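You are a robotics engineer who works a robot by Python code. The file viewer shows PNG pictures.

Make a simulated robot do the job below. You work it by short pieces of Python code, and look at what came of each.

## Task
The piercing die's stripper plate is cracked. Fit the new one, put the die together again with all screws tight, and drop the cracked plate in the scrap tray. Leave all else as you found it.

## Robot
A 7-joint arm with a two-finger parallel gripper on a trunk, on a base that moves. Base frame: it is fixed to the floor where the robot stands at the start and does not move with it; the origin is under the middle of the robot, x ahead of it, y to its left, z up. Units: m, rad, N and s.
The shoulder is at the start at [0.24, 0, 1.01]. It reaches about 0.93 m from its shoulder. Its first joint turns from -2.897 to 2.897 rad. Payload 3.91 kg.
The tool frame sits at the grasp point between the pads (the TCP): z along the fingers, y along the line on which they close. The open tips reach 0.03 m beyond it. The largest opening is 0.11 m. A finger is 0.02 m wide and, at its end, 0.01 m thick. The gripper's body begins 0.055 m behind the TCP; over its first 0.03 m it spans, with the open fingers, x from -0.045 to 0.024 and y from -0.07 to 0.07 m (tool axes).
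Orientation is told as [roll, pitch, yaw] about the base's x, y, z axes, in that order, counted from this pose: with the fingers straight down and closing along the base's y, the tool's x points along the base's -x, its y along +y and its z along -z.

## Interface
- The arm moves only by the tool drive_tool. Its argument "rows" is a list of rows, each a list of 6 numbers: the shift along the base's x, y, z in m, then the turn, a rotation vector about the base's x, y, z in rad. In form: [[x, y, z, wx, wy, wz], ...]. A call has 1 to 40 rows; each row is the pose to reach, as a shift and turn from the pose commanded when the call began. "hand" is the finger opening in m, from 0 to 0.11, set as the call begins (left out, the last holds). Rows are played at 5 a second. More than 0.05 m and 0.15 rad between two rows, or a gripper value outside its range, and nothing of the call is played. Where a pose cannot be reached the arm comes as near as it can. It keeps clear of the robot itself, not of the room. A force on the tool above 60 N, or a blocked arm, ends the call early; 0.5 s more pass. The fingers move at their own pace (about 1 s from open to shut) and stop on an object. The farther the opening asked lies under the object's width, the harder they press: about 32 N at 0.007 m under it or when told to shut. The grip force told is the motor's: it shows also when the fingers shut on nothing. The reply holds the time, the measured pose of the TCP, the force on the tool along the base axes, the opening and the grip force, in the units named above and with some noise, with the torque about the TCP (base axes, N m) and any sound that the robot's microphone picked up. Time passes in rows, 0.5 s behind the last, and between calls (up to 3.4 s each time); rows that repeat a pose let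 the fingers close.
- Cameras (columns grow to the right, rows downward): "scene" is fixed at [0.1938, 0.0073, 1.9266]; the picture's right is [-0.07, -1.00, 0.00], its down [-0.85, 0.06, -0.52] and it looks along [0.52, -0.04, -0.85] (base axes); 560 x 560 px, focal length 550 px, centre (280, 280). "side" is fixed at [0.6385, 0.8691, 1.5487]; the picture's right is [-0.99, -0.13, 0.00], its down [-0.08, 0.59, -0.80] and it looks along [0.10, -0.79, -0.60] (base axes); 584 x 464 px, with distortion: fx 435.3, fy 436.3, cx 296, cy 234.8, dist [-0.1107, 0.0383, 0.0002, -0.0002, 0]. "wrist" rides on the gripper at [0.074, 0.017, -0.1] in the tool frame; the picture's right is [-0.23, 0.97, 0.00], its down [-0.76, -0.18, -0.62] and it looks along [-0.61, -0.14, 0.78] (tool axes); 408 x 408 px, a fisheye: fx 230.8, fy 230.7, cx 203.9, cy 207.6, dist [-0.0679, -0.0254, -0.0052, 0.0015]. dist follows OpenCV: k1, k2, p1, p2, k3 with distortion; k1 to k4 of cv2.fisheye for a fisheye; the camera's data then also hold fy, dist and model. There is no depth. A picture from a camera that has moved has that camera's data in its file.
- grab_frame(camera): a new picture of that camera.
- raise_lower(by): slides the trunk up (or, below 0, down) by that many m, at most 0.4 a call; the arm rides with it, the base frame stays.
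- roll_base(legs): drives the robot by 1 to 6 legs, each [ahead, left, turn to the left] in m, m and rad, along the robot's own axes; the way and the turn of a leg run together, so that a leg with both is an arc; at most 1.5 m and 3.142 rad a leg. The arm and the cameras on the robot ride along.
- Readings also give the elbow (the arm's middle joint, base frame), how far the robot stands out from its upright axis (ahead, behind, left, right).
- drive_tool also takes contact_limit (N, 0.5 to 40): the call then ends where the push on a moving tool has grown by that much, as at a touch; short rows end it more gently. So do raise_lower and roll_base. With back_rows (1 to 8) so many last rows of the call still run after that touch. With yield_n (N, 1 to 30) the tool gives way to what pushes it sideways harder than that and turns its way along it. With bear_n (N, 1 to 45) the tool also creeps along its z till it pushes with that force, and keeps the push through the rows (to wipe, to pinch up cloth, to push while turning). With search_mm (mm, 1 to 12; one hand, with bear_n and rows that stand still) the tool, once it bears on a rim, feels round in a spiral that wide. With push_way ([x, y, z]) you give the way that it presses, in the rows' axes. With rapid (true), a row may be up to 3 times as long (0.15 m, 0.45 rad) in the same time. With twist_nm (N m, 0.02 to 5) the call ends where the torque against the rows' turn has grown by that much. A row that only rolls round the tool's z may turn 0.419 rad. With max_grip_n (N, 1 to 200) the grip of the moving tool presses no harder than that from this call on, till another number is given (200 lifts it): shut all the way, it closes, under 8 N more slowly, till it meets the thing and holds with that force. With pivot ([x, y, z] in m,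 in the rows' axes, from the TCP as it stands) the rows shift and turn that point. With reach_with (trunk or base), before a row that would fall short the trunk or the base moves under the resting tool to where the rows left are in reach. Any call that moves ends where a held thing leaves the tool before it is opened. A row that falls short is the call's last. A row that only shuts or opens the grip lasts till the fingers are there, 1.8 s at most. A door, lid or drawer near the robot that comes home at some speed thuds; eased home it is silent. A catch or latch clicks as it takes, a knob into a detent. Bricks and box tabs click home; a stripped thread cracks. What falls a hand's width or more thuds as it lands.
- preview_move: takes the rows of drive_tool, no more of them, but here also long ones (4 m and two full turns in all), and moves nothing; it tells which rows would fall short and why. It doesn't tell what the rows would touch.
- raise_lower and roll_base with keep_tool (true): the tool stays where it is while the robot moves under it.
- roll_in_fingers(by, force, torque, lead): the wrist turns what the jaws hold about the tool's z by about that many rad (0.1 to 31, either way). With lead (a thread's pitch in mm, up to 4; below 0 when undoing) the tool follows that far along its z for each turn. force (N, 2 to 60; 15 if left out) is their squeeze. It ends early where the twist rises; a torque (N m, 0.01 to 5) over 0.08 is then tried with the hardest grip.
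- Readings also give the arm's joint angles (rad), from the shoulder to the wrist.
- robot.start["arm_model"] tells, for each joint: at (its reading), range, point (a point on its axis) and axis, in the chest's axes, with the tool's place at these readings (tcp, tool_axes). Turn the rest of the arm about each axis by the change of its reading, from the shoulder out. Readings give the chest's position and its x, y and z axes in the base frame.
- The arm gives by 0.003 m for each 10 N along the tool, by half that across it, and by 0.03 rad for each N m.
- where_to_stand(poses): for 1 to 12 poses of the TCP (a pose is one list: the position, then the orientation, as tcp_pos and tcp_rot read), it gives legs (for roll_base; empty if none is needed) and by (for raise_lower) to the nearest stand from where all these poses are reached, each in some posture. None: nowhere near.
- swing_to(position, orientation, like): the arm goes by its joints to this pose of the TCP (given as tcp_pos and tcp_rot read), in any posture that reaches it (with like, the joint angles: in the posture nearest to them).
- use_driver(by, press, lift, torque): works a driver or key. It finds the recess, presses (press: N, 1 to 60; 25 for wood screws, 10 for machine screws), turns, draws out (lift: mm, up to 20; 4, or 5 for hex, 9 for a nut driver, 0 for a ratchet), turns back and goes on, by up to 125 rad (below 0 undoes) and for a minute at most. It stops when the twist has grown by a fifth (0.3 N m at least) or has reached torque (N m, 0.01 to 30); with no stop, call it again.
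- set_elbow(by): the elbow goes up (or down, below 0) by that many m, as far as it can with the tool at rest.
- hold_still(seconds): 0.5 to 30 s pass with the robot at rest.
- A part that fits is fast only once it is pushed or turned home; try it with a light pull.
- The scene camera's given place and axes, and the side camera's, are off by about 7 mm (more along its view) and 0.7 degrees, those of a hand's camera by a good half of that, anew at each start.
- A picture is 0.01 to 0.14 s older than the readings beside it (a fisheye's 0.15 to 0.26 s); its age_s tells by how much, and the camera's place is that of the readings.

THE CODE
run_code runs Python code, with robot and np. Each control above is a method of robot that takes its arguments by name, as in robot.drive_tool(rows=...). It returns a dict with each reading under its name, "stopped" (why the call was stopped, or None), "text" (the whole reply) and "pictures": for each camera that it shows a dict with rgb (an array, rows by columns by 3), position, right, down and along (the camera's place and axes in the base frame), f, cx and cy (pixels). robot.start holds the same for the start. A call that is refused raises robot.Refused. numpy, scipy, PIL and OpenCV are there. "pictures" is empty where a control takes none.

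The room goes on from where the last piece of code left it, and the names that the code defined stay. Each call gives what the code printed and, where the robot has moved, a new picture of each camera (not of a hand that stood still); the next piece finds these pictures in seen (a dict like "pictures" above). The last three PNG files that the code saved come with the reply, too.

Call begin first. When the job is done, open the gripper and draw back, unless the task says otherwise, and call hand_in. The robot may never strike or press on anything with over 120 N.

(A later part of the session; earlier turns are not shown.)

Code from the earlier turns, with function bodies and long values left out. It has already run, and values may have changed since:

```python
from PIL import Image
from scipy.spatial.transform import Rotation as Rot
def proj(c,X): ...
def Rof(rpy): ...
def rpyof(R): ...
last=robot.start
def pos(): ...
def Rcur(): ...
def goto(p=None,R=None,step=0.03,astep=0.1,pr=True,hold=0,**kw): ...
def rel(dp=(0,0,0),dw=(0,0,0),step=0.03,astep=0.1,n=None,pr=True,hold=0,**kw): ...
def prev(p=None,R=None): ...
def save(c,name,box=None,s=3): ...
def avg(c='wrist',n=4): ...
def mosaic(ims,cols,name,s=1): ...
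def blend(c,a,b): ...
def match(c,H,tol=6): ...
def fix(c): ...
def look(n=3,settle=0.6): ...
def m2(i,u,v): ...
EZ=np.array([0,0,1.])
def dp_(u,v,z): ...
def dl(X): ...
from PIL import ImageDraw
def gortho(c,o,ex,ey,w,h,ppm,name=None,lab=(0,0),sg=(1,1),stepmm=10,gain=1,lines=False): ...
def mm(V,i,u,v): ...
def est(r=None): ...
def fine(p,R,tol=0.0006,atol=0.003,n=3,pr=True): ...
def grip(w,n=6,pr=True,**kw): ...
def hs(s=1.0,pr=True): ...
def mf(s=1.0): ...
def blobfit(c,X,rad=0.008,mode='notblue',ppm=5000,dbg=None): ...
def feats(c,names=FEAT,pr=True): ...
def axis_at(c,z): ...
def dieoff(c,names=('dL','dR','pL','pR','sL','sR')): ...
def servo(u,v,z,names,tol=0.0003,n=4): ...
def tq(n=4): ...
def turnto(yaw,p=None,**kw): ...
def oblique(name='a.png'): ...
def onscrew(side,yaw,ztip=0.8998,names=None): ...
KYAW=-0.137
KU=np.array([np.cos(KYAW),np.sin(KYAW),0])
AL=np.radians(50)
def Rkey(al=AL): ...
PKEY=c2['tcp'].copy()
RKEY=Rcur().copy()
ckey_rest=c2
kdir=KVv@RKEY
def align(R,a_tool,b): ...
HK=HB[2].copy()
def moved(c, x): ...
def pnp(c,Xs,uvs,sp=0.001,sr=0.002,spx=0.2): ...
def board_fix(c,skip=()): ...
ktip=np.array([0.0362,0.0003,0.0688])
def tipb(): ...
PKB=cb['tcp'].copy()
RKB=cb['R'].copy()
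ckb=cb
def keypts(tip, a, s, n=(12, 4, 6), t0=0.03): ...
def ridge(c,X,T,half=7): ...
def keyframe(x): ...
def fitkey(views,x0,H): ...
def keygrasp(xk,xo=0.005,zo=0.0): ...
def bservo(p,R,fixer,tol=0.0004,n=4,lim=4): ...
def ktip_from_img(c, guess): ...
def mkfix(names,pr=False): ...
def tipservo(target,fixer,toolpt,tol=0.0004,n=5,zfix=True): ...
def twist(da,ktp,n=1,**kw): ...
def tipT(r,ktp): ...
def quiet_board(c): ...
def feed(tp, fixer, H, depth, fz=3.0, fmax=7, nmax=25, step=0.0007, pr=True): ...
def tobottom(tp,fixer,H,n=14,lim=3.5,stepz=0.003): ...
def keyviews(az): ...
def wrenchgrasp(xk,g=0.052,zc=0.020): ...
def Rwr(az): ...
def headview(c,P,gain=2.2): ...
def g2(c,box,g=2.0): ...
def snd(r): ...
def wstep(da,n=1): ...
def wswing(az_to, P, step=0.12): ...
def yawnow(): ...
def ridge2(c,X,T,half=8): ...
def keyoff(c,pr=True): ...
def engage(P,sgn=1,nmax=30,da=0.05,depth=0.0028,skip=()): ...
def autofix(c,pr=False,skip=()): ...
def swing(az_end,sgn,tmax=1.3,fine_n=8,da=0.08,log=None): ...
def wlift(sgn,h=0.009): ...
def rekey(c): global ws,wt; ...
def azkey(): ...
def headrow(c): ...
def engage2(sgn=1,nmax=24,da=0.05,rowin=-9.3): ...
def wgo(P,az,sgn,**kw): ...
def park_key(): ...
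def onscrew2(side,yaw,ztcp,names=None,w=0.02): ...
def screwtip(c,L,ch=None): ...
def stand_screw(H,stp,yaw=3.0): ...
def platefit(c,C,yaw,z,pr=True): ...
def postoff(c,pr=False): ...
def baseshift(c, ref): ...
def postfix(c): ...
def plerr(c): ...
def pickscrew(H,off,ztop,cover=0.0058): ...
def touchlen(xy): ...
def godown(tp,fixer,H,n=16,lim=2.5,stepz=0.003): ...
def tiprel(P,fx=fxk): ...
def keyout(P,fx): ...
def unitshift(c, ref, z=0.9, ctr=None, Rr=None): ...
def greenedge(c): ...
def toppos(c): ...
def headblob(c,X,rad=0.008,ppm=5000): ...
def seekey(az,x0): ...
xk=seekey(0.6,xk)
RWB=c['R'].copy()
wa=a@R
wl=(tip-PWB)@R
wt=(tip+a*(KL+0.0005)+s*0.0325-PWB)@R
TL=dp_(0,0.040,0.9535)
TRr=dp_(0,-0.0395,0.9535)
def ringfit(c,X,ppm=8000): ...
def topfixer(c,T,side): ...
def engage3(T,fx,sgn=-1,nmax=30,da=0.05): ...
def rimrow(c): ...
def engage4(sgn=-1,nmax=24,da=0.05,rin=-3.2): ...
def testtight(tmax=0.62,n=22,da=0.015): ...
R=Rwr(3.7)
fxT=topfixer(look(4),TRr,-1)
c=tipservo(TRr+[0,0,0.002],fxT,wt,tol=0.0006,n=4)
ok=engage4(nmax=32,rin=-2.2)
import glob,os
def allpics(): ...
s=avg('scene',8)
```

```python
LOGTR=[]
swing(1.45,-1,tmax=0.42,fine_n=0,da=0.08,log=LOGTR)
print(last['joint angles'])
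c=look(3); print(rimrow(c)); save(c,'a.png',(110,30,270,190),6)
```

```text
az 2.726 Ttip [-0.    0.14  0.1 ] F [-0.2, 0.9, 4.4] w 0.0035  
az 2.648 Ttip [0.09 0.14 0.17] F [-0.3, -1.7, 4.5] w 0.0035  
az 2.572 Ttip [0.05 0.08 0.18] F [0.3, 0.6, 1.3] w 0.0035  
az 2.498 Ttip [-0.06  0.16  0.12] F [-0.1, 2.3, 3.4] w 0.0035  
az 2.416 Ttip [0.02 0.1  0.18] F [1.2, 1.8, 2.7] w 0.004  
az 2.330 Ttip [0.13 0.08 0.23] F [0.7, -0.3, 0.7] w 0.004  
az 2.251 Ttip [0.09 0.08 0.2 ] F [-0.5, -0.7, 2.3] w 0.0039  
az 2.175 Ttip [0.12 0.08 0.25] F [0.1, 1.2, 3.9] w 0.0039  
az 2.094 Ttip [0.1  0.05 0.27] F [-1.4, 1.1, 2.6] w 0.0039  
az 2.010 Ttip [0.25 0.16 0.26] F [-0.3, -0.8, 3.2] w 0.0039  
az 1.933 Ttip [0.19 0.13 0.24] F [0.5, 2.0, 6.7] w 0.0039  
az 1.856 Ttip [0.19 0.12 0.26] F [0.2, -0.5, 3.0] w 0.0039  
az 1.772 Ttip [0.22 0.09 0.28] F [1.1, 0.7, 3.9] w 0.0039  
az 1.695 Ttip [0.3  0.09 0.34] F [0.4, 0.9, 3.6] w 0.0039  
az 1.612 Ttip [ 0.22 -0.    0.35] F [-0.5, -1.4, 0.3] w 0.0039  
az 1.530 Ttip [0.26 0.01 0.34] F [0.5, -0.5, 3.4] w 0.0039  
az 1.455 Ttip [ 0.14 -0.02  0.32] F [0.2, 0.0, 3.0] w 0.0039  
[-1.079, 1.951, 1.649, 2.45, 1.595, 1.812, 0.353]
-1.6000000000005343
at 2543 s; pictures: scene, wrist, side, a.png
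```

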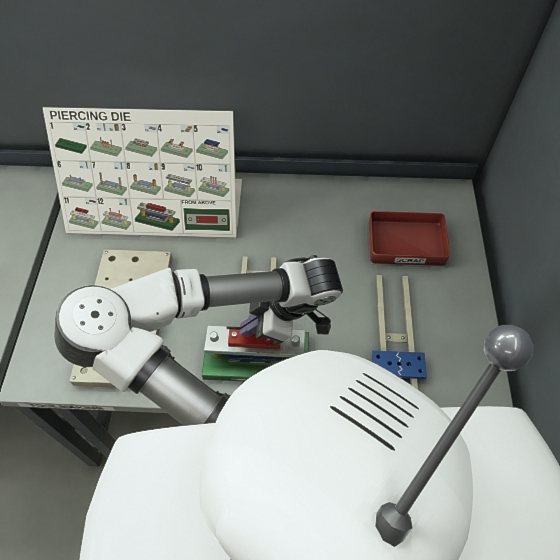

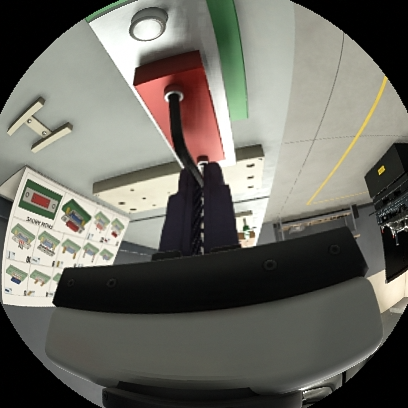

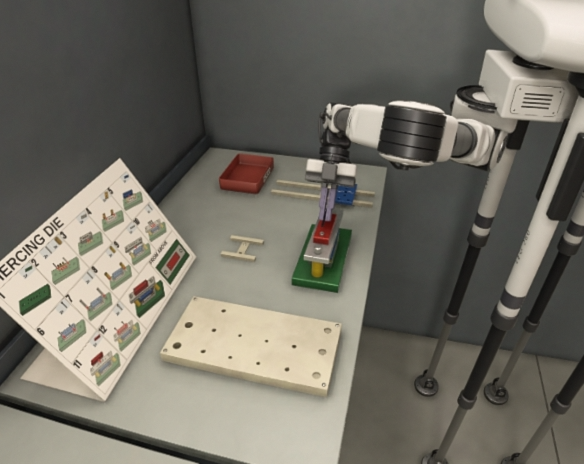

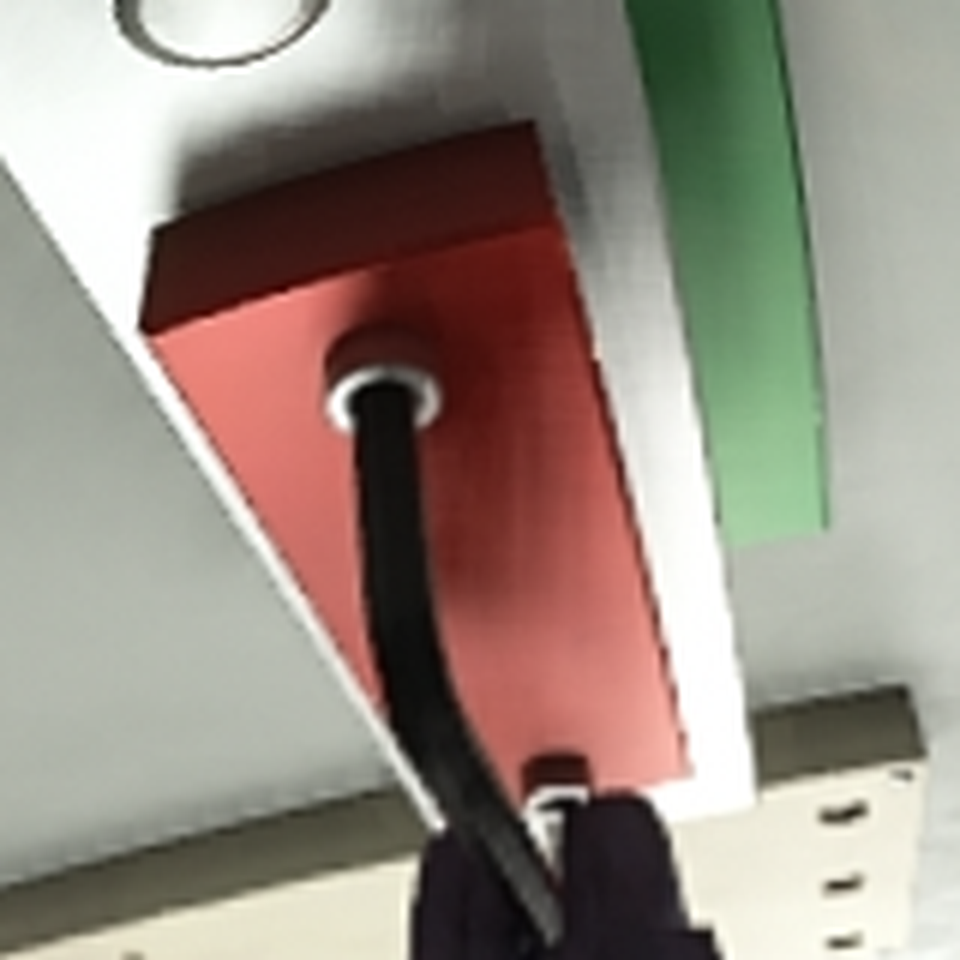

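```python
ok=keyout(TRr,None); print(ok)
assert ok
rel((0,0,0.04),step=0.01,pr=False)
wswing(2.6,dp_(0,0.0,1.02)); wswing(3.2,dp_(0.02,0.08,1.02))
goto([0.72,0.2,1.06],[0,0,3.1],pr=False)
c=look(4); keyoff(c); print(last['width'],last['grip_force'])
print('PKEY',PKEY,rpyof(RKEY),'ktip',ktip,'kdir',kdir,'PKB',PKB,rpyof(RKB),AL,KU,KYAW)
Rv0=align(RWB,wa,EZ)
for yw_ in (3.3,3.0):
    Rv_=Rot.from_rotvec([0,0,yw_-rpyof(Rv0)[2]%(2*np.pi)]).as_matrix()@Rv0
    print(yw_,rpyof(Rv_)); prev(HK+[0,0,0.08]-Rv_@wl,Rv_); prev(HK+[0,0,-0.022]-Rv_@wl,Rv_)
    Rg=Rof([0,-0.706,yw_+np.pi/2]); prev(HK+[0,0,-0.022]-Rg@ktip,Rg)
save(ckey_rest,'a.png',s=2); save(ckb,'b.png',s=2)
```

```text
Tz 0.009704070464457683 0.0037
-0.0 [1.3, 0.02, 0.6]
1.0 [0.06, -0.25, -0.11]
1.5 [-0.08, -0.21, -0.13]
3.5 [0.14, -0.12, -0.27]
4.3 [0.16, 0.21, -0.25]
5.5 [0.01, -0.36, -0.6]
7.1 [-0.27, 0.24, -0.1]
True
y off mm [-0.56 -0.55 -0.44 -0.24 -0.19 -0.23 -0.34 -0.25   nan  0.  ]
0.0037 32.4
PKEY [0.87   0.0012 0.8708] [-0.007  0.87  -1.711] ktip [0.0362 0.0003 0.0688] kdir [0.6448 0.0021 0.7643] PKB [0.7614 0.3046 0.9203] [-0.0008 -0.706   1.4335] 0.8726646259971648 [ 0.9906 -0.1366  0.    ] -0.137
3.3 [-0.0039  0.9612 -2.9832]
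every row is in reach
every row is in reach
every row is in reach
3.0 [-0.0039  0.9612  3.    ]
every row is in reach
every row is in reach
every row is in reach
at 2566 s; pictures: scene, wrist, side, a.png, b.png
```

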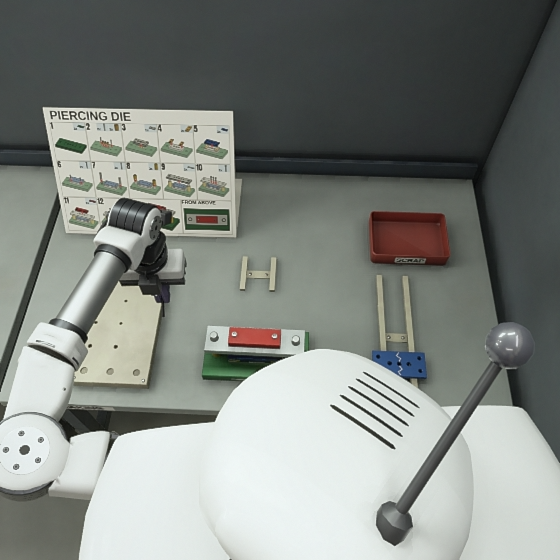

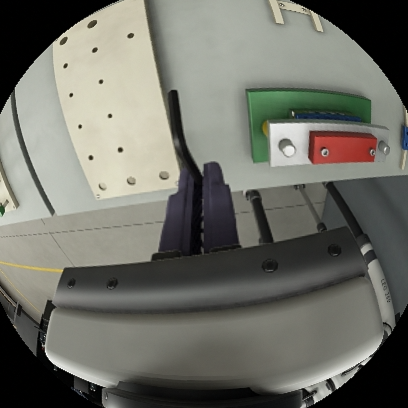

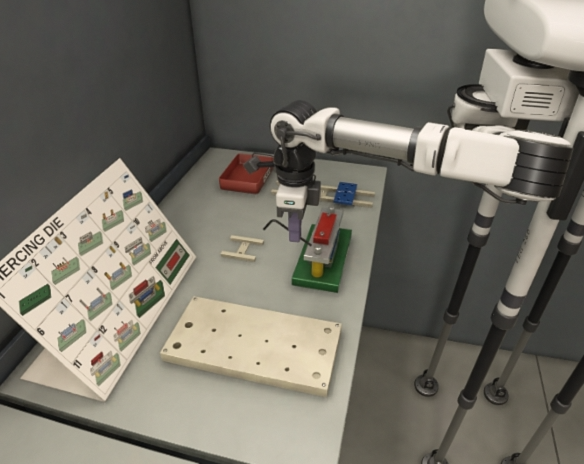

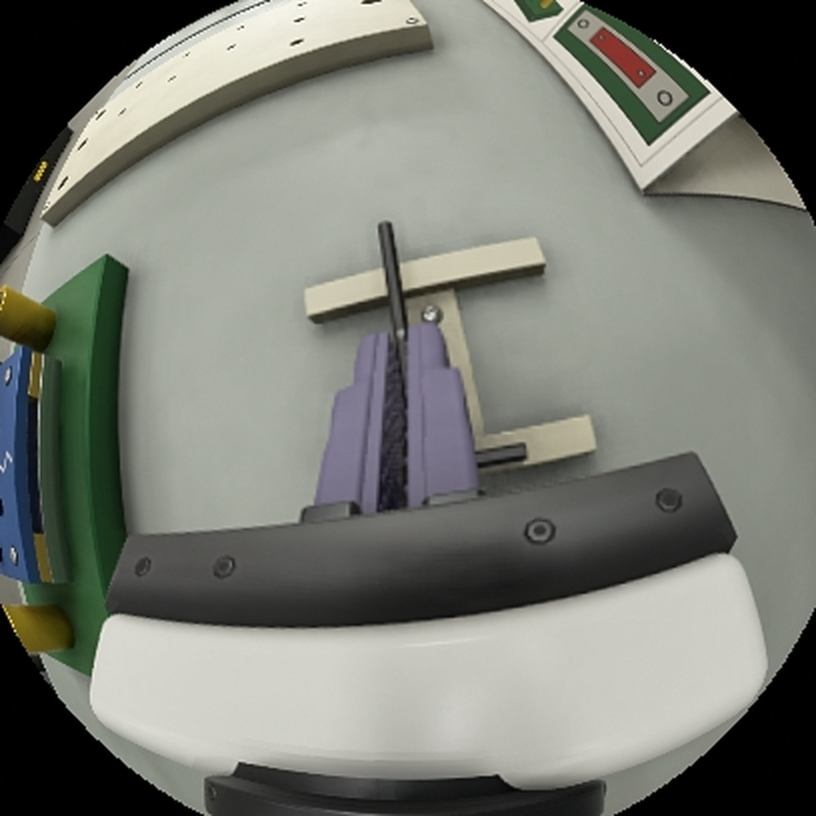

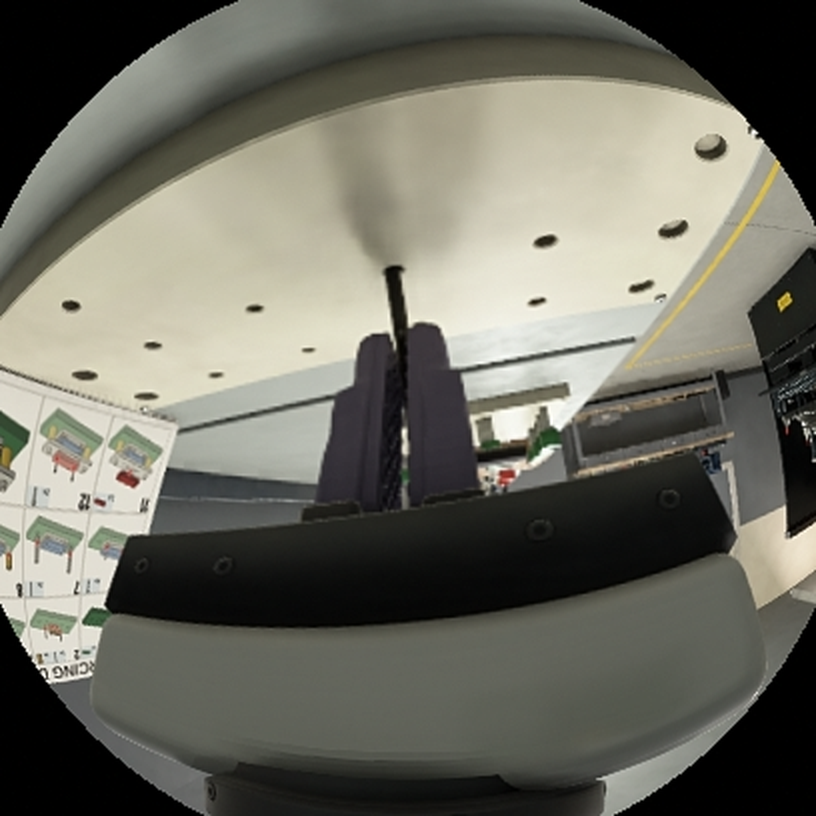

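```python
Rv_=Rot.from_rotvec([0,0,3.1-rpyof(Rv0)[2]%(2*np.pi)]).as_matrix()@Rv0
goto(HK+[0,0,0.08]-Rv_@wl,Rv_,step=0.025,astep=0.1,pr=False)
goto(HK+[0,0,0.012]-Rv_@wl,Rv_,step=0.01,contact_limit=3,pr=False); print(last['joint angles'],last['stopped'])
c=tipservo(HK+[0,0,0.002],quiet_board,wl,tol=0.0005,n=5)
ok=feed(wl,quiet_board,HK,0.003,fz=2.5,fmax=5,nmax=18,step=0.0008)
if ok: c=tobottom(wl,quiet_board,HK,lim=3,n=9)
print(ok)
```

```text
[-2.051, 1.344, 1.712, 2.004, 1.731, 0.579, 0.126] None
  tip err [ 0.47  1.12 -8.6 ] [0.0, 0.966, 3.101]
  tip err [-0.79  1.14 -1.46] [0.0, 0.966, 3.101]
  tip err [-0.74 -0.51 -0.43] [0.0, 0.966, 3.101]
  tip err [ 0.54  0.37 -0.14] [0.0, 0.966, 3.101]
  tip err [ 0.43 -0.58 -0.09] [0.001, 0.965, 3.101]
    [-0.46  0.57  2.14] [-0.  -0.2 -0.5]
    [0.63 0.61 0.95] [-0.2  0.1 -0.4]
    [-0.5   0.52  1.03] [-0.3  0.1 -0.1]
    [-0.25  0.65 -0.1 ] [ 0.1  0.1 -0.3]
    [-0.25  0.64 -0.08] [-0.1 -0.2 -0.4]
    [-0.58  0.6  -0.81] [-0.8  0.   0.6]
    [-0.91  0.2  -1.25] [-0.4 -0.7  1.6]
    [-1.04  0.14 -2.61] [-0.3 -0.6 -0.2]
    [-0.6  -0.12 -3.47] [-1.8 -0.8  0.4]
stopped at [ -1.235   -0.362  -21.8535] [-0.21  0.03  0.1 ]
True
at 2599 s; pictures: scene, wrist, side
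```

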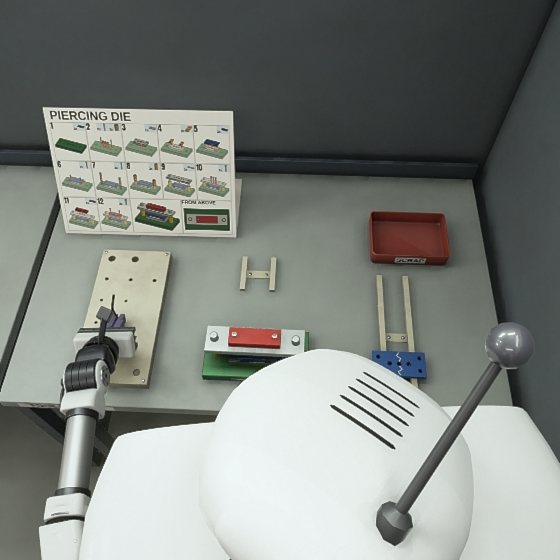

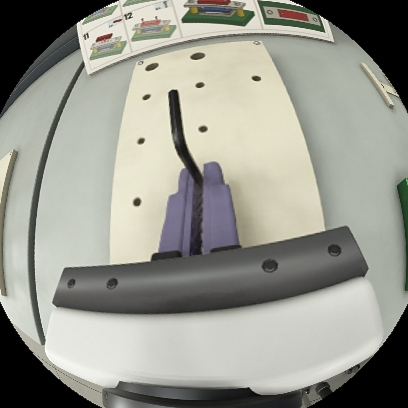

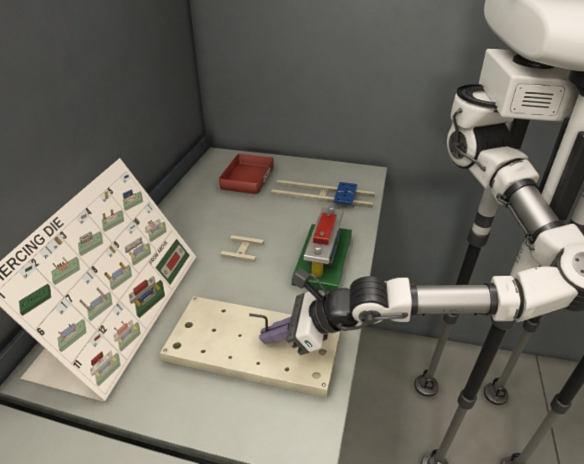

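```python
grip(0.02,5,pr=False)
rel(-Rcur()[:,2]*0.04,step=0.008,pr=False)
rel((0,0,0.09),step=0.02,pr=False)
goto([0.75,0.32,1.02],[0,0,3.1],pr=False,hand=0.11)
V=[]
for yaw,pit,z in ((3.1,-0.1,1.0),(4.67,-0.4,0.98)):
    R=Rof([0,pit,yaw]); d=np.array([np.cos(yaw),np.sin(yaw),0])
    goto([pos()[0],pos()[1],1.01],[0,0,yaw],astep=0.14,pr=False)
    goto(np.r_[HK[:2],z]-d*0.02*abs(pit)/0.4,R,astep=0.14,pr=False); V.append(board_fix(look(3)))
x0=np.r_[xk[:3],0.03,0,-0.04]; xk=fitkey(V,x0,HK); xk=fitkey(V,xk,HK); print(xk)
ims=[]
for c in V:
    I=Image.fromarray(c['rgb']).resize((1224,1224),Image.BICUBIC); d=ImageDraw.Draw(I)
    for u,v in proj(c,keypts(*keyframe(xk))[0]): d.ellipse([(u+.5)*3-1,(v+.5)*3-1,(u+.5)*3+1,(v+.5)*3+1],fill=(255,0,0))
    ims.append(np.array(I)[200:800,300:900])
mosaic(ims,2,'a.png')
tip,a,s=keyframe(xk)
sd=np.array([0,1.,0]); sd-=kdir*(sd@kdir); sd/=np.linalg.norm(sd)
Rg=np.c_[-a,s,np.cross(-a,s)]@np.c_[kdir,sd,np.cross(kdir,sd)].T; pg=tip-Rg@ktip
print(pg,rpyof(Rg),RKB[:,1],RKEY[:,1],RKEY@kdir)
```

```text
board n 10 corr [ 0.9 -0.2 -1.3 -0.3  0.1 -0.6] e 0.15
board n 10 corr [ 0.9 -0.2 -1.3 -0.2  0.1 -0.6] e 0.15
n [18 18] rms 0.049038655050546165 width 0.00520469879400529
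n [18 18] rms 0.049016521761466404 width 0.005204827332023378
[ 0.7631  0.3232  0.8437  0.0308 -0.0036 -0.0318]
[0.7658 0.3396 0.9196] [-0.0432 -0.6977 -1.5748] [-0.9905  0.1374 -0.0006] [ 0.9909 -0.1344 -0.0045] [ 0.1366  0.9906 -0.    ]
at 2609 s; pictures: scene, wrist, side, a.png
```

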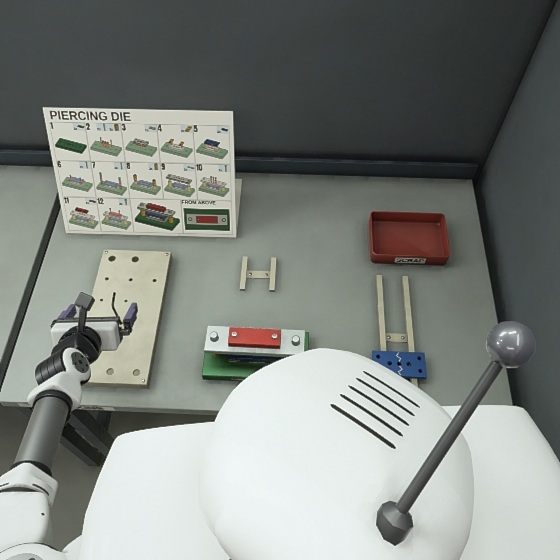

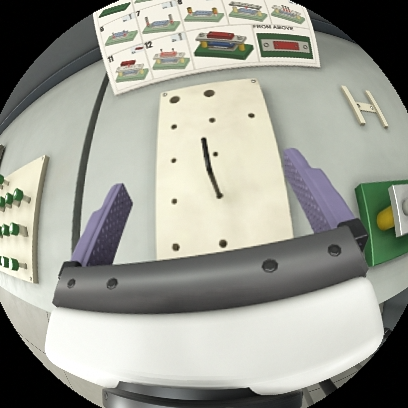

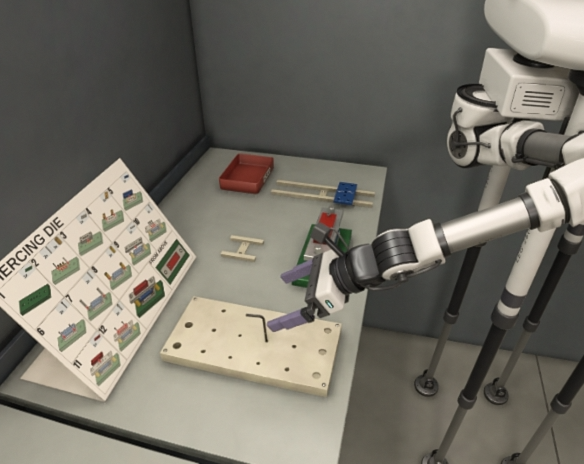

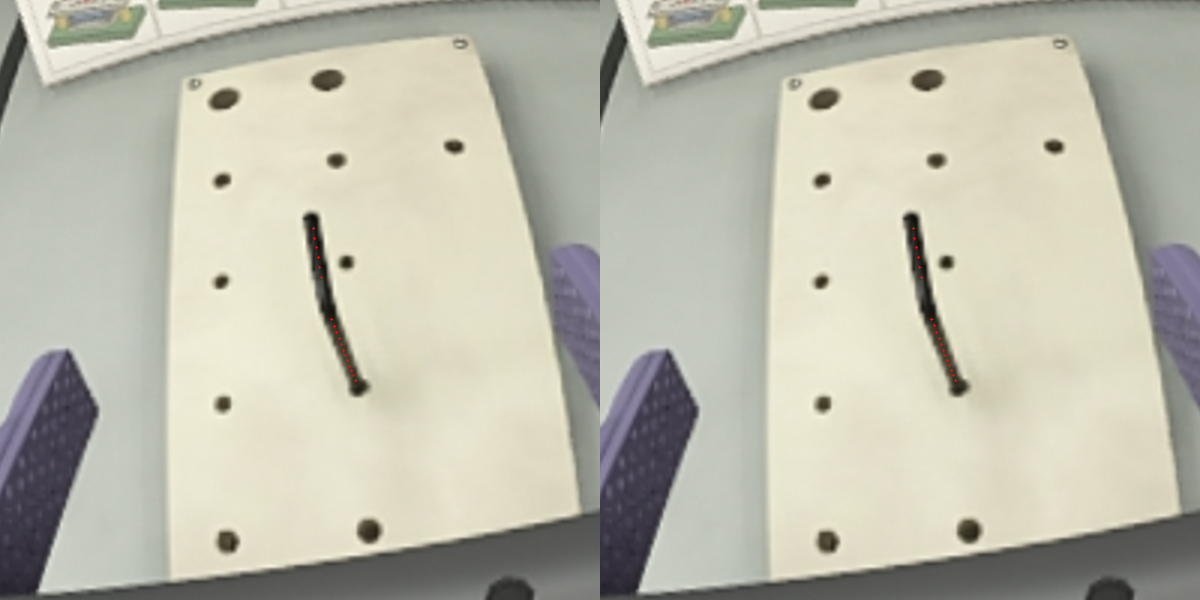

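```python
print(last['text'])
prev([0.75,0.32,1.02],Rof([0,0,3.1]))
prev(pos()+[0,0,0.03],Rcur())
save(robot.grab_frame(camera='side')['pictures']['side'],'a.png',s=2)
```

```text
time_s: 2608.8
tcp_pos: [0.7137, 0.325, 0.999]
tcp_rot: [-0.002, 0.956, 3.099]
contact_force: [-1.0, -0.8, -0.6]
mean force: [-0.12, 0.0, -0.08]
torque: [0.04, 0.02, 0.0]
width: 0.1099
grip_force: 0.0
joint angles: [-2.047, 1.944, 1.904, 2.089, 0.874, 0.176, 0.565]
elbow: [0.2243, 0.278, 1.2683]
trunk travel left (down, up): [-0.664, 0.018]
robot x, y, heading: [0.1108, -0.0394, 0.003]
stands out: [0.637, 0.34, 0.438, 0.34]
chest position: [0.2496, -0.04, 1.1509]
chest axes: [[1.0, 0.0006, 0.0], [-0.0006, 1.0, 0.0], [0.0, 0.0, 1.0]]
would fall short: row 1, 2, 3, 4, 5, 6, 7 (row 1: the arm would meet the robot's body; short by 0.006 m and 0.14 rad; another posture of the arm reaches the last pose; with reach_with the robot looks for a place from which the rows are in reach)
would fall short: row 1 (row 1: the arm would meet the robot's body; short by 0.029 m and 0.0 rad; another posture of the arm reaches the last pose; with reach_with the robot looks for a place from which the rows are in reach)
at 2609 s; pictures: scene, wrist, side, a.png
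```

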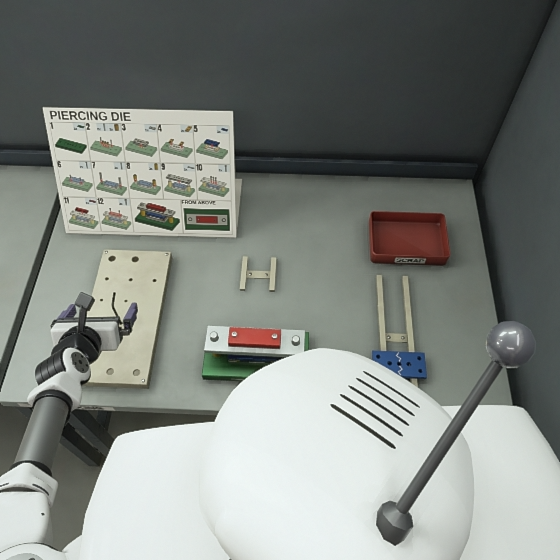

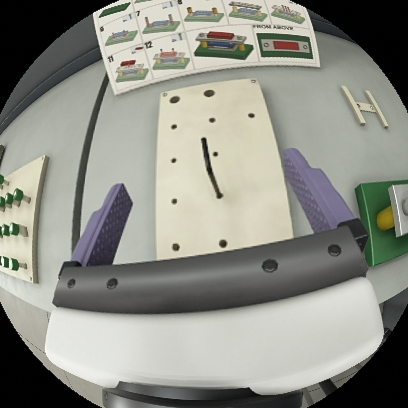

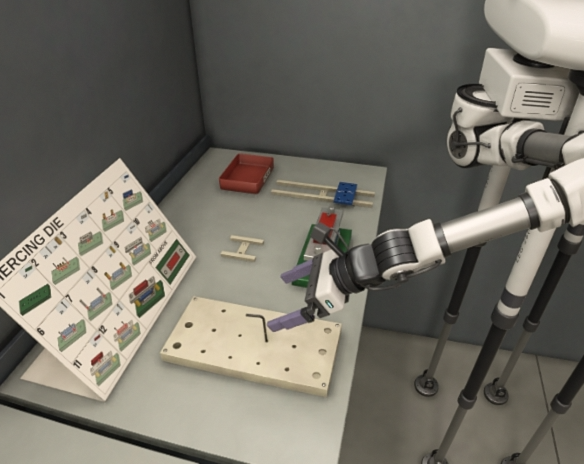

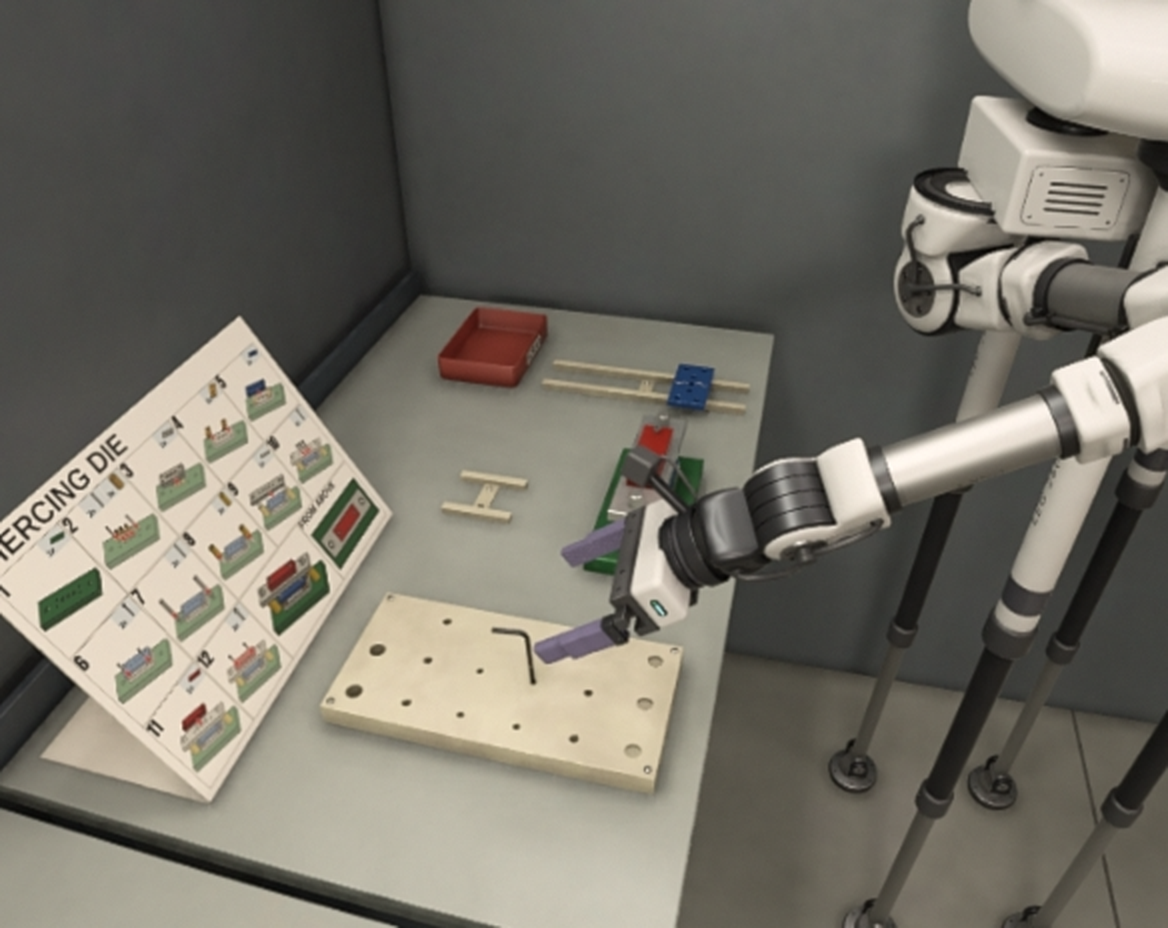

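```python
for d in ([0.03,0,0],[0.03,0,0.01],[0,-0.03,0],[0.03,-0.03,0.0],[0,0,-0.015],[0.08,0,0]):
    print(d); prev(pos()+d,Rcur())
```

```text
[0.03, 0, 0]
every row is in reach
[0.03, 0, 0.01]
every row is in reach
[0, -0.03, 0]
would fall short: row 1 (row 1: the arm would meet the robot's body; short by 0.03 m and 0.0 rad; another posture of the arm reaches the last pose; with reach_with the robot looks for a place from which the rows are in reach)
[0.03, -0.03, 0.0]
would fall short: row 1 (row 1: the arm would meet the robot's body; short by 0.043 m and 0.0 rad; another posture of the arm reaches the last pose; with reach_with the robot looks for a place from which the rows are in reach)
[0, 0, -0.015]
every row is in reach
[0.08, 0, 0]
every row is in reach
at 2609 s; pictures: scene, wrist, side
```

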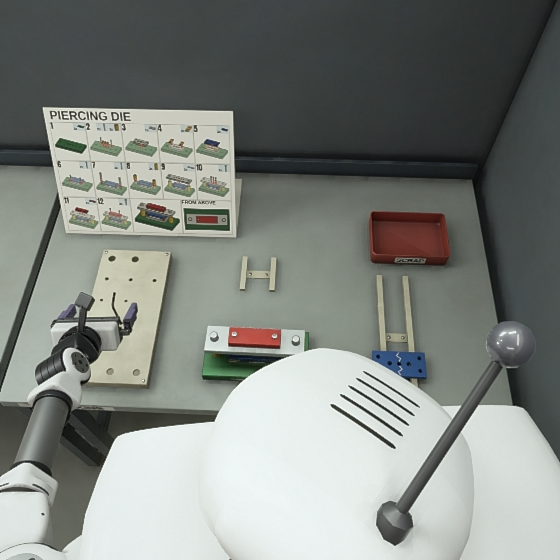

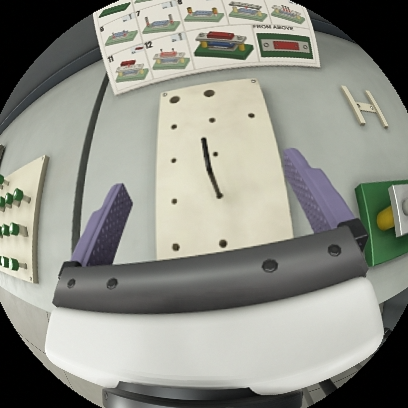

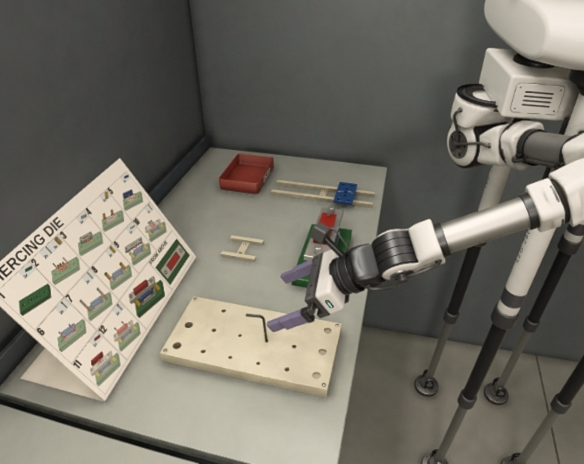

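```python
rel((0.08,0,0.012),step=0.015,contact_limit=5); print(last['joint angles'])
t=prev([0.79,0.325,1.02],Rof([0,0,3.1]))
if 'every row' in t['text']:
    goto([0.79,0.325,1.02],[0,0,3.1],astep=0.07); print(last['joint angles'],last['elbow'])
```

```text
t 2612.5 pos [0.793, 0.327, 1.0107] rot [-0.002, 0.956, 3.099] F [-0.5, -0.1, 0.5] T [0.01, 0.0, -0.01] w 0.1099 g 0.1 stop: None
   >> joints allow a turn about the tool's z of: [2.967, 0.0]
[-1.827, 1.958, 1.915, 1.944, 1.066, 0.178, 0.265]
every row is in reach
t 2616.9 pos [0.7915, 0.3233, 1.0182] rot [-0.003, 0.0, 3.099] F [0.1, -0.2, -0.2] T [-0.03, -0.01, -0.01] w 0.1099 g 0.2 stop: None
   >> joints allow a turn about the tool's z of: [2.967, -2.094]
[-1.44, 1.841, 1.684, 1.499, 1.292, 1.48, 0.014] [0.4329, 0.3015, 1.2487]
at 2617 s; pictures: scene, wrist, side
```

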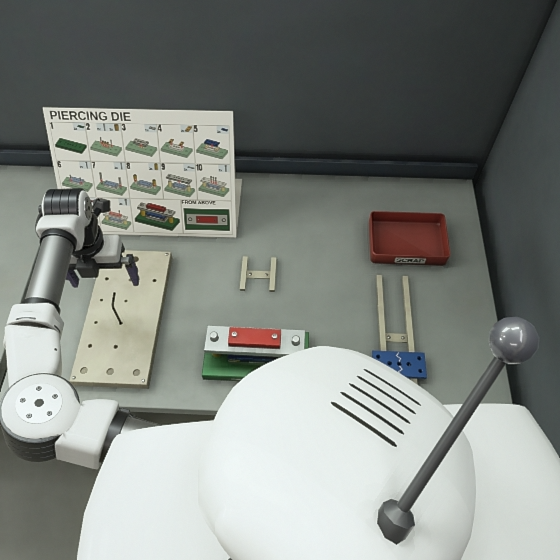

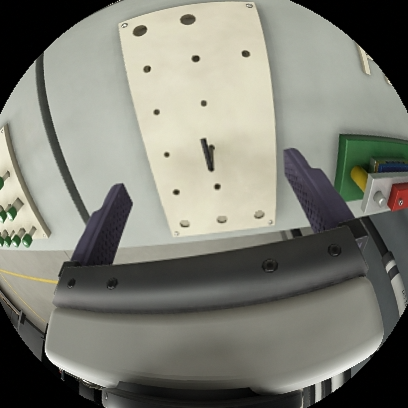

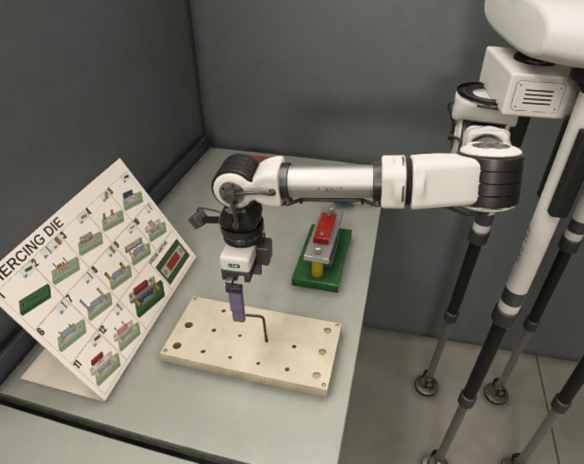

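```python
V=V[:1]+[board_fix(look(3))]
goto([0.775,0.33,1.01],[0,0,4.67],astep=0.12); 
yaw,pit=4.67,-0.4; R=Rof([0,pit,yaw]); d=np.array([np.cos(yaw),np.sin(yaw),0])
goto(np.r_[HK[:2],0.99]-d*0.03,R,astep=0.1); print(last['joint angles']); V.append(board_fix(look(3)))
xk=fitkey(V,xk,HK); print(xk)
ims=[]
for c in V[1:]:
    I=Image.fromarray(c['rgb']).resize((1224,1224),Image.BICUBIC); d=ImageDraw.Draw(I)
    for u,v in proj(c,keypts(*keyframe(xk))[0]): d.ellipse([(u+.5)*3-1,(v+.5)*3-1,(u+.5)*3+1,(v+.5)*3+1],fill=(255,0,0))
    ims.append(np.array(I)[200:800,300:900])
mosaic(ims,2,'a.png')
tip,a,s=keyframe(xk)
Rg=np.c_[-a,s,np.cross(-a,s)]@np.c_[kdir,sd,np.cross(kdir,sd)].T; pg=tip-Rg@ktip
print(pg,rpyof(Rg)); prev(pg-Rg[:,2]*0.05,Rg); prev(pg,Rg); prev(PKEY,RKEY)
```

```text
board n 10 corr [ 0.2 -0.5  0.2 -0.4  0.2 -0.3] e 0.23
t 2620.8 pos [0.7757, 0.3306, 1.0121] rot [-0.002, 0.001, -1.612] F [0.4, -0.3, -0.2] T [0.0, -0.03, -0.02] w 0.1099 g 0.0 stop: None
   >> joints allow a turn about the tool's z of: [4.538, -1.047]
t 2622.3 pos [0.7635, 0.3514, 0.9899] rot [0.003, -0.401, -1.609] F [0.1, 0.0, 0.2] T [0.01, 0.0, 0.03] w 0.1099 g 0.1 stop: None
   >> joints allow a turn about the tool's z of: [4.363, -2.094]
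[-1.452, 1.728, 1.73, 1.223, 0.984, 1.595, -1.265]
board n 10 corr [ 0.8  0.4 -0.7  0.2  1.2 -2.9] e 0.17
n [18 10 18] rms 0.515498936675806 width 0.005628552710920535
[ 0.7629  0.3232  0.8433  0.0456  0.0002 -0.0467]
[0.767  0.3399 0.9191] [-0.0624 -0.7021 -1.5773]
every row is in reach
every row is in reach
every row is in reach
at 2623 s; pictures: scene, wrist, side, a.png
```

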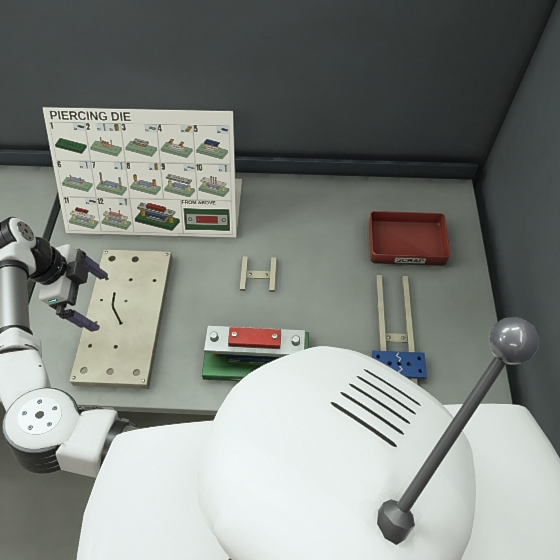

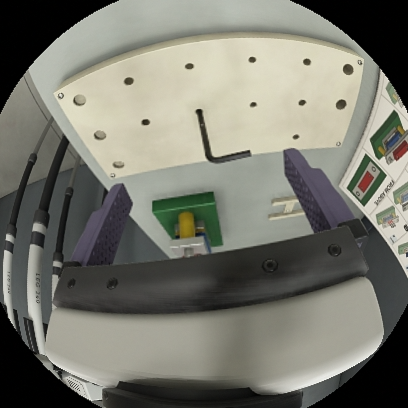

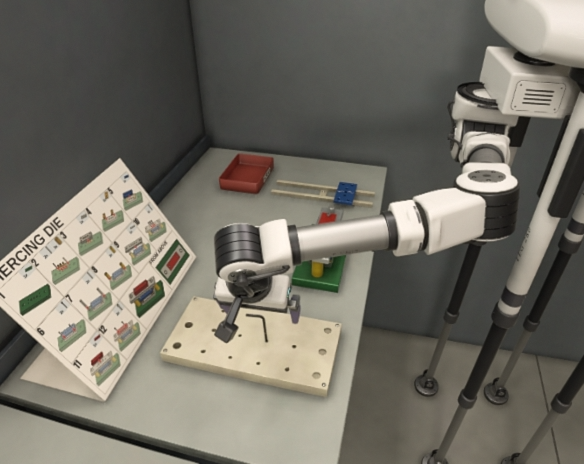

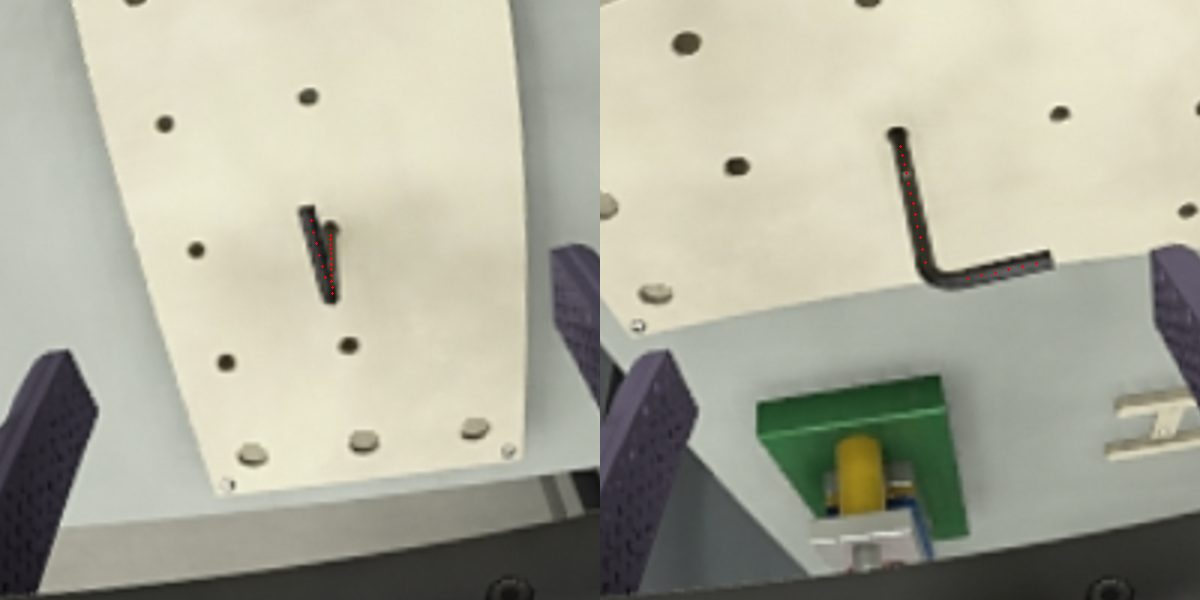

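```python
xk=fitkey([V[0],V[2]],xk,HK); print(xk); tip,a,s=keyframe(xk)
Rg=np.c_[-a,s,np.cross(-a,s)]@np.c_[kdir,sd,np.cross(kdir,sd)].T; pg=tip-Rg@ktip
r=goto(pg-Rg[:,2]*0.075,Rg,step=0.015,hand=0.02); assert 'short' not in r['text']
r=goto(pg-Rg[:,2]*0.045,Rg,step=0.01,contact_limit=3,pr=False)
c=bservo(pg-Rg[:,2]*0.045,Rg,quiet_board,tol=0.001,n=3)
r=rel(pg-c['tcp'],step=0.005,contact_limit=3); assert not r['stopped']
c=bservo(pg,Rg,quiet_board,tol=0.0006,n=4)
mosaic([c['rgb'][90:280,120:290],ckb['rgb'][90:280,120:290]],2,'a.png',s=4)
```

```text
n [18 18] rms 0.04361571661975119 width 0.0055407926640831835
[ 0.7629  0.3232  0.8433  0.0443 -0.0019 -0.0365]
t 2624.2 pos [0.77, 0.3887, 0.9776] rot [-0.056, -0.702, -1.572] F [0.1, -0.7, -0.6] T [-0.04, -0.01, 0.01] w 0.0198 g 0.0 stop: None
   >> joints allow a turn about the tool's z of: [4.014, -2.094]
  err [-2.51  0.39  2.19] [-3.1 -6.3  3.1]
  err [-0.37  0.21  0.05] [-2.8  2.4  3.5]
t 2629.8 pos [0.7663, 0.3398, 0.9194] rot [-0.055, -0.697, -1.572] F [0.1, -0.2, 0.0] T [-0.01, 0.01, -0.02] w 0.0198 g 0.1 stop: None
   >> joints allow a turn about the tool's z of: [4.189, -2.094]
  err [-0.34 -0.43 -0.09] [-2.5  1.8  3.9]
at 2630 s; pictures: scene, wrist, side, a.png
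```

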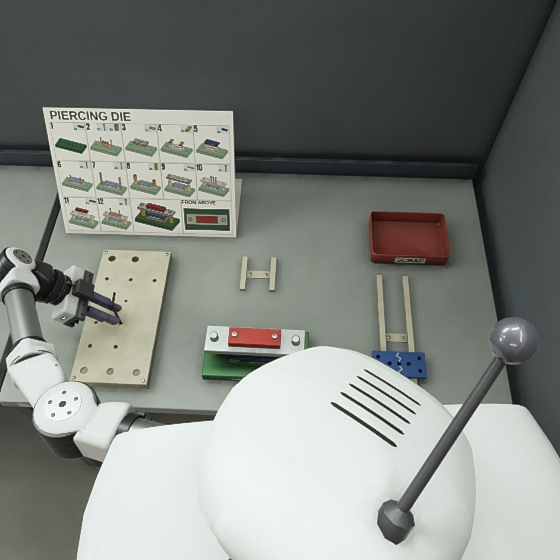

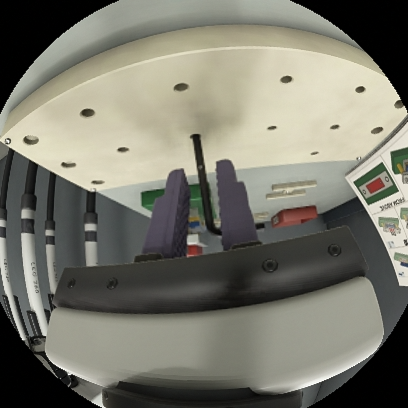

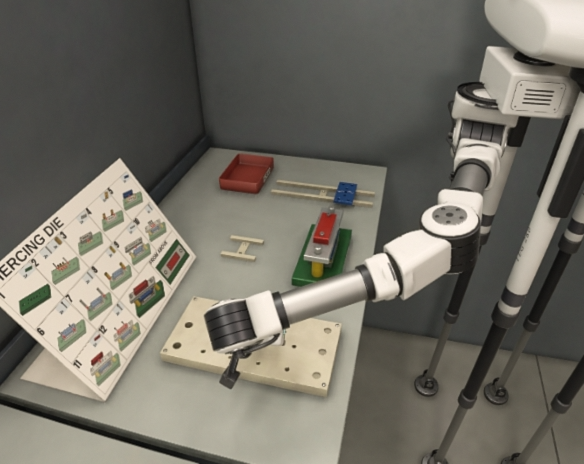

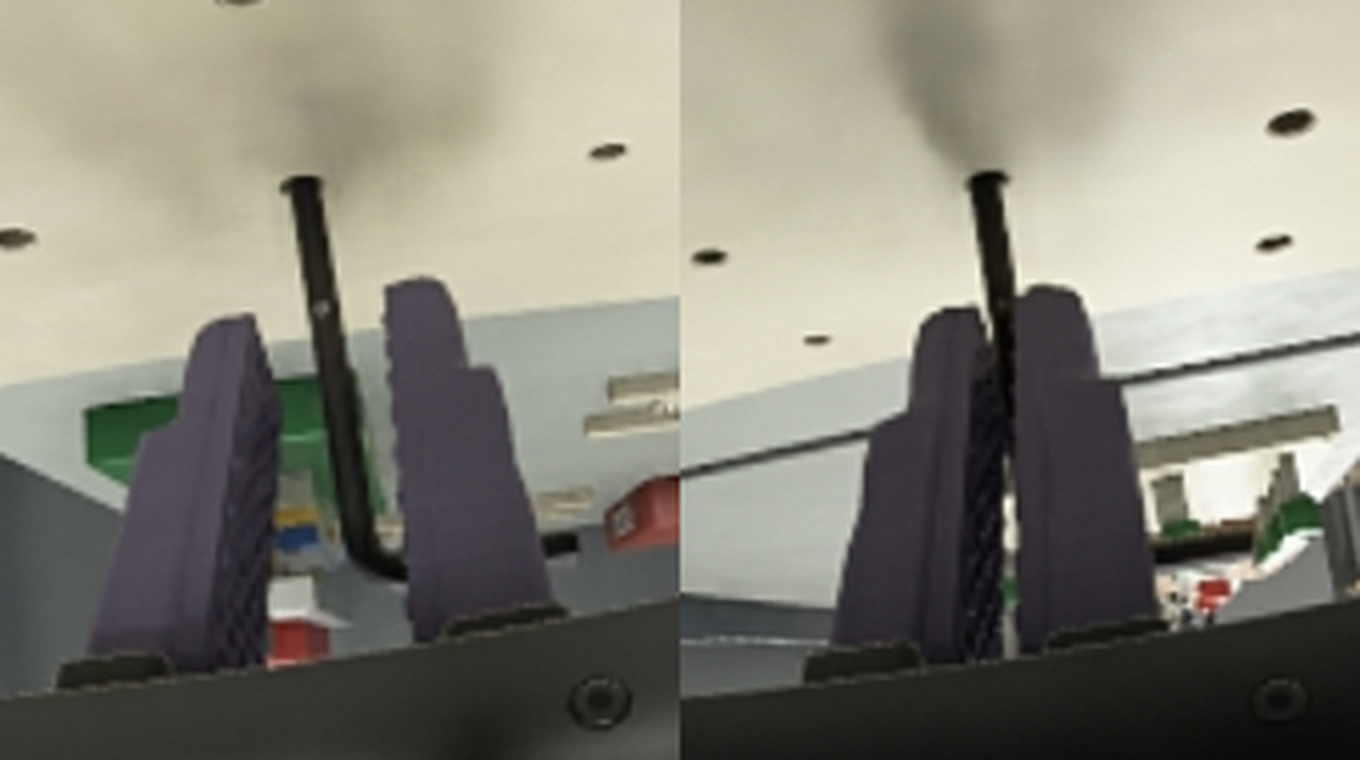

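```python
grip(0.0,8); c=look(3); print(last['mean force'])
r=rel(a*0.03,step=0.002,contact_limit=6); assert not r['stopped']
rel((0,0,0.07),step=0.015,pr=False)
c=look(3); ims=[c['rgb'][90:280,120:290]]
t=prev([0.83,0.15,1.03],Rof([0,0,4.62])); assert 'every row' in t['text']
goto([0.83,0.15,1.03],Rof([0,0,4.62]))
t=prev(PKEY+[0,0,0.09],RKEY); assert 'every row' in t['text']
goto(PKEY+[0,0,0.09],RKEY,step=0.02,astep=0.08); print(last['joint angles'],last['elbow'])
c=look(3); ims+=[c['rgb'][90:280,120:290],ckey_rest['rgb'][90:280,120:290]]
mosaic(ims,3,'a.png',s=3)
```

```text
t 2632.5 pos [0.7664, 0.3401, 0.9198] rot [-0.055, -0.697, -1.572] F [-0.3, -0.8, 0.7] T [0.0, 0.0, -0.03] w 0.0046 g 32.3 stop: None
   >> mean force: [0.14, -0.05, 0.03]
   >> joints allow a turn about the tool's z of: [4.189, -2.094]
[0.21, -0.06, -0.26]
t 2636.5 pos [0.7678, 0.339, 0.9503] rot [-0.055, -0.697, -1.572] F [0.5, 0.4, 0.8] T [0.03, -0.01, -0.02] w 0.0046 g 31.9 stop: None
   >> joints allow a turn about the tool's z of: [4.189, -2.094]
every row is in reach
t 2640.7 pos [0.8293, 0.152, 1.0299] rot [0.001, 0.0, -1.655] F [-0.3, 0.1, -0.3] T [0.01, -0.02, -0.03] w 0.0047 g 32.1 stop: None
   >> joints allow a turn about the tool's z of: [4.887, -1.047]
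every row is in reach
t 2643.4 pos [0.8716, -0.0013, 0.9616] rot [-0.009, 0.871, -1.713] F [-0.5, 0.6, -0.2] T [-0.01, 0.0, 0.03] w 0.0047 g 32.2 stop: None
   >> joints allow a turn about the tool's z of: [5.585, -0.524]
[-0.525, 1.913, 2.047, 1.745, 1.766, 1.798, -2.566] [0.6626, 0.1052, 1.2575]
at 2644 s; pictures: scene, wrist, side, a.png
```

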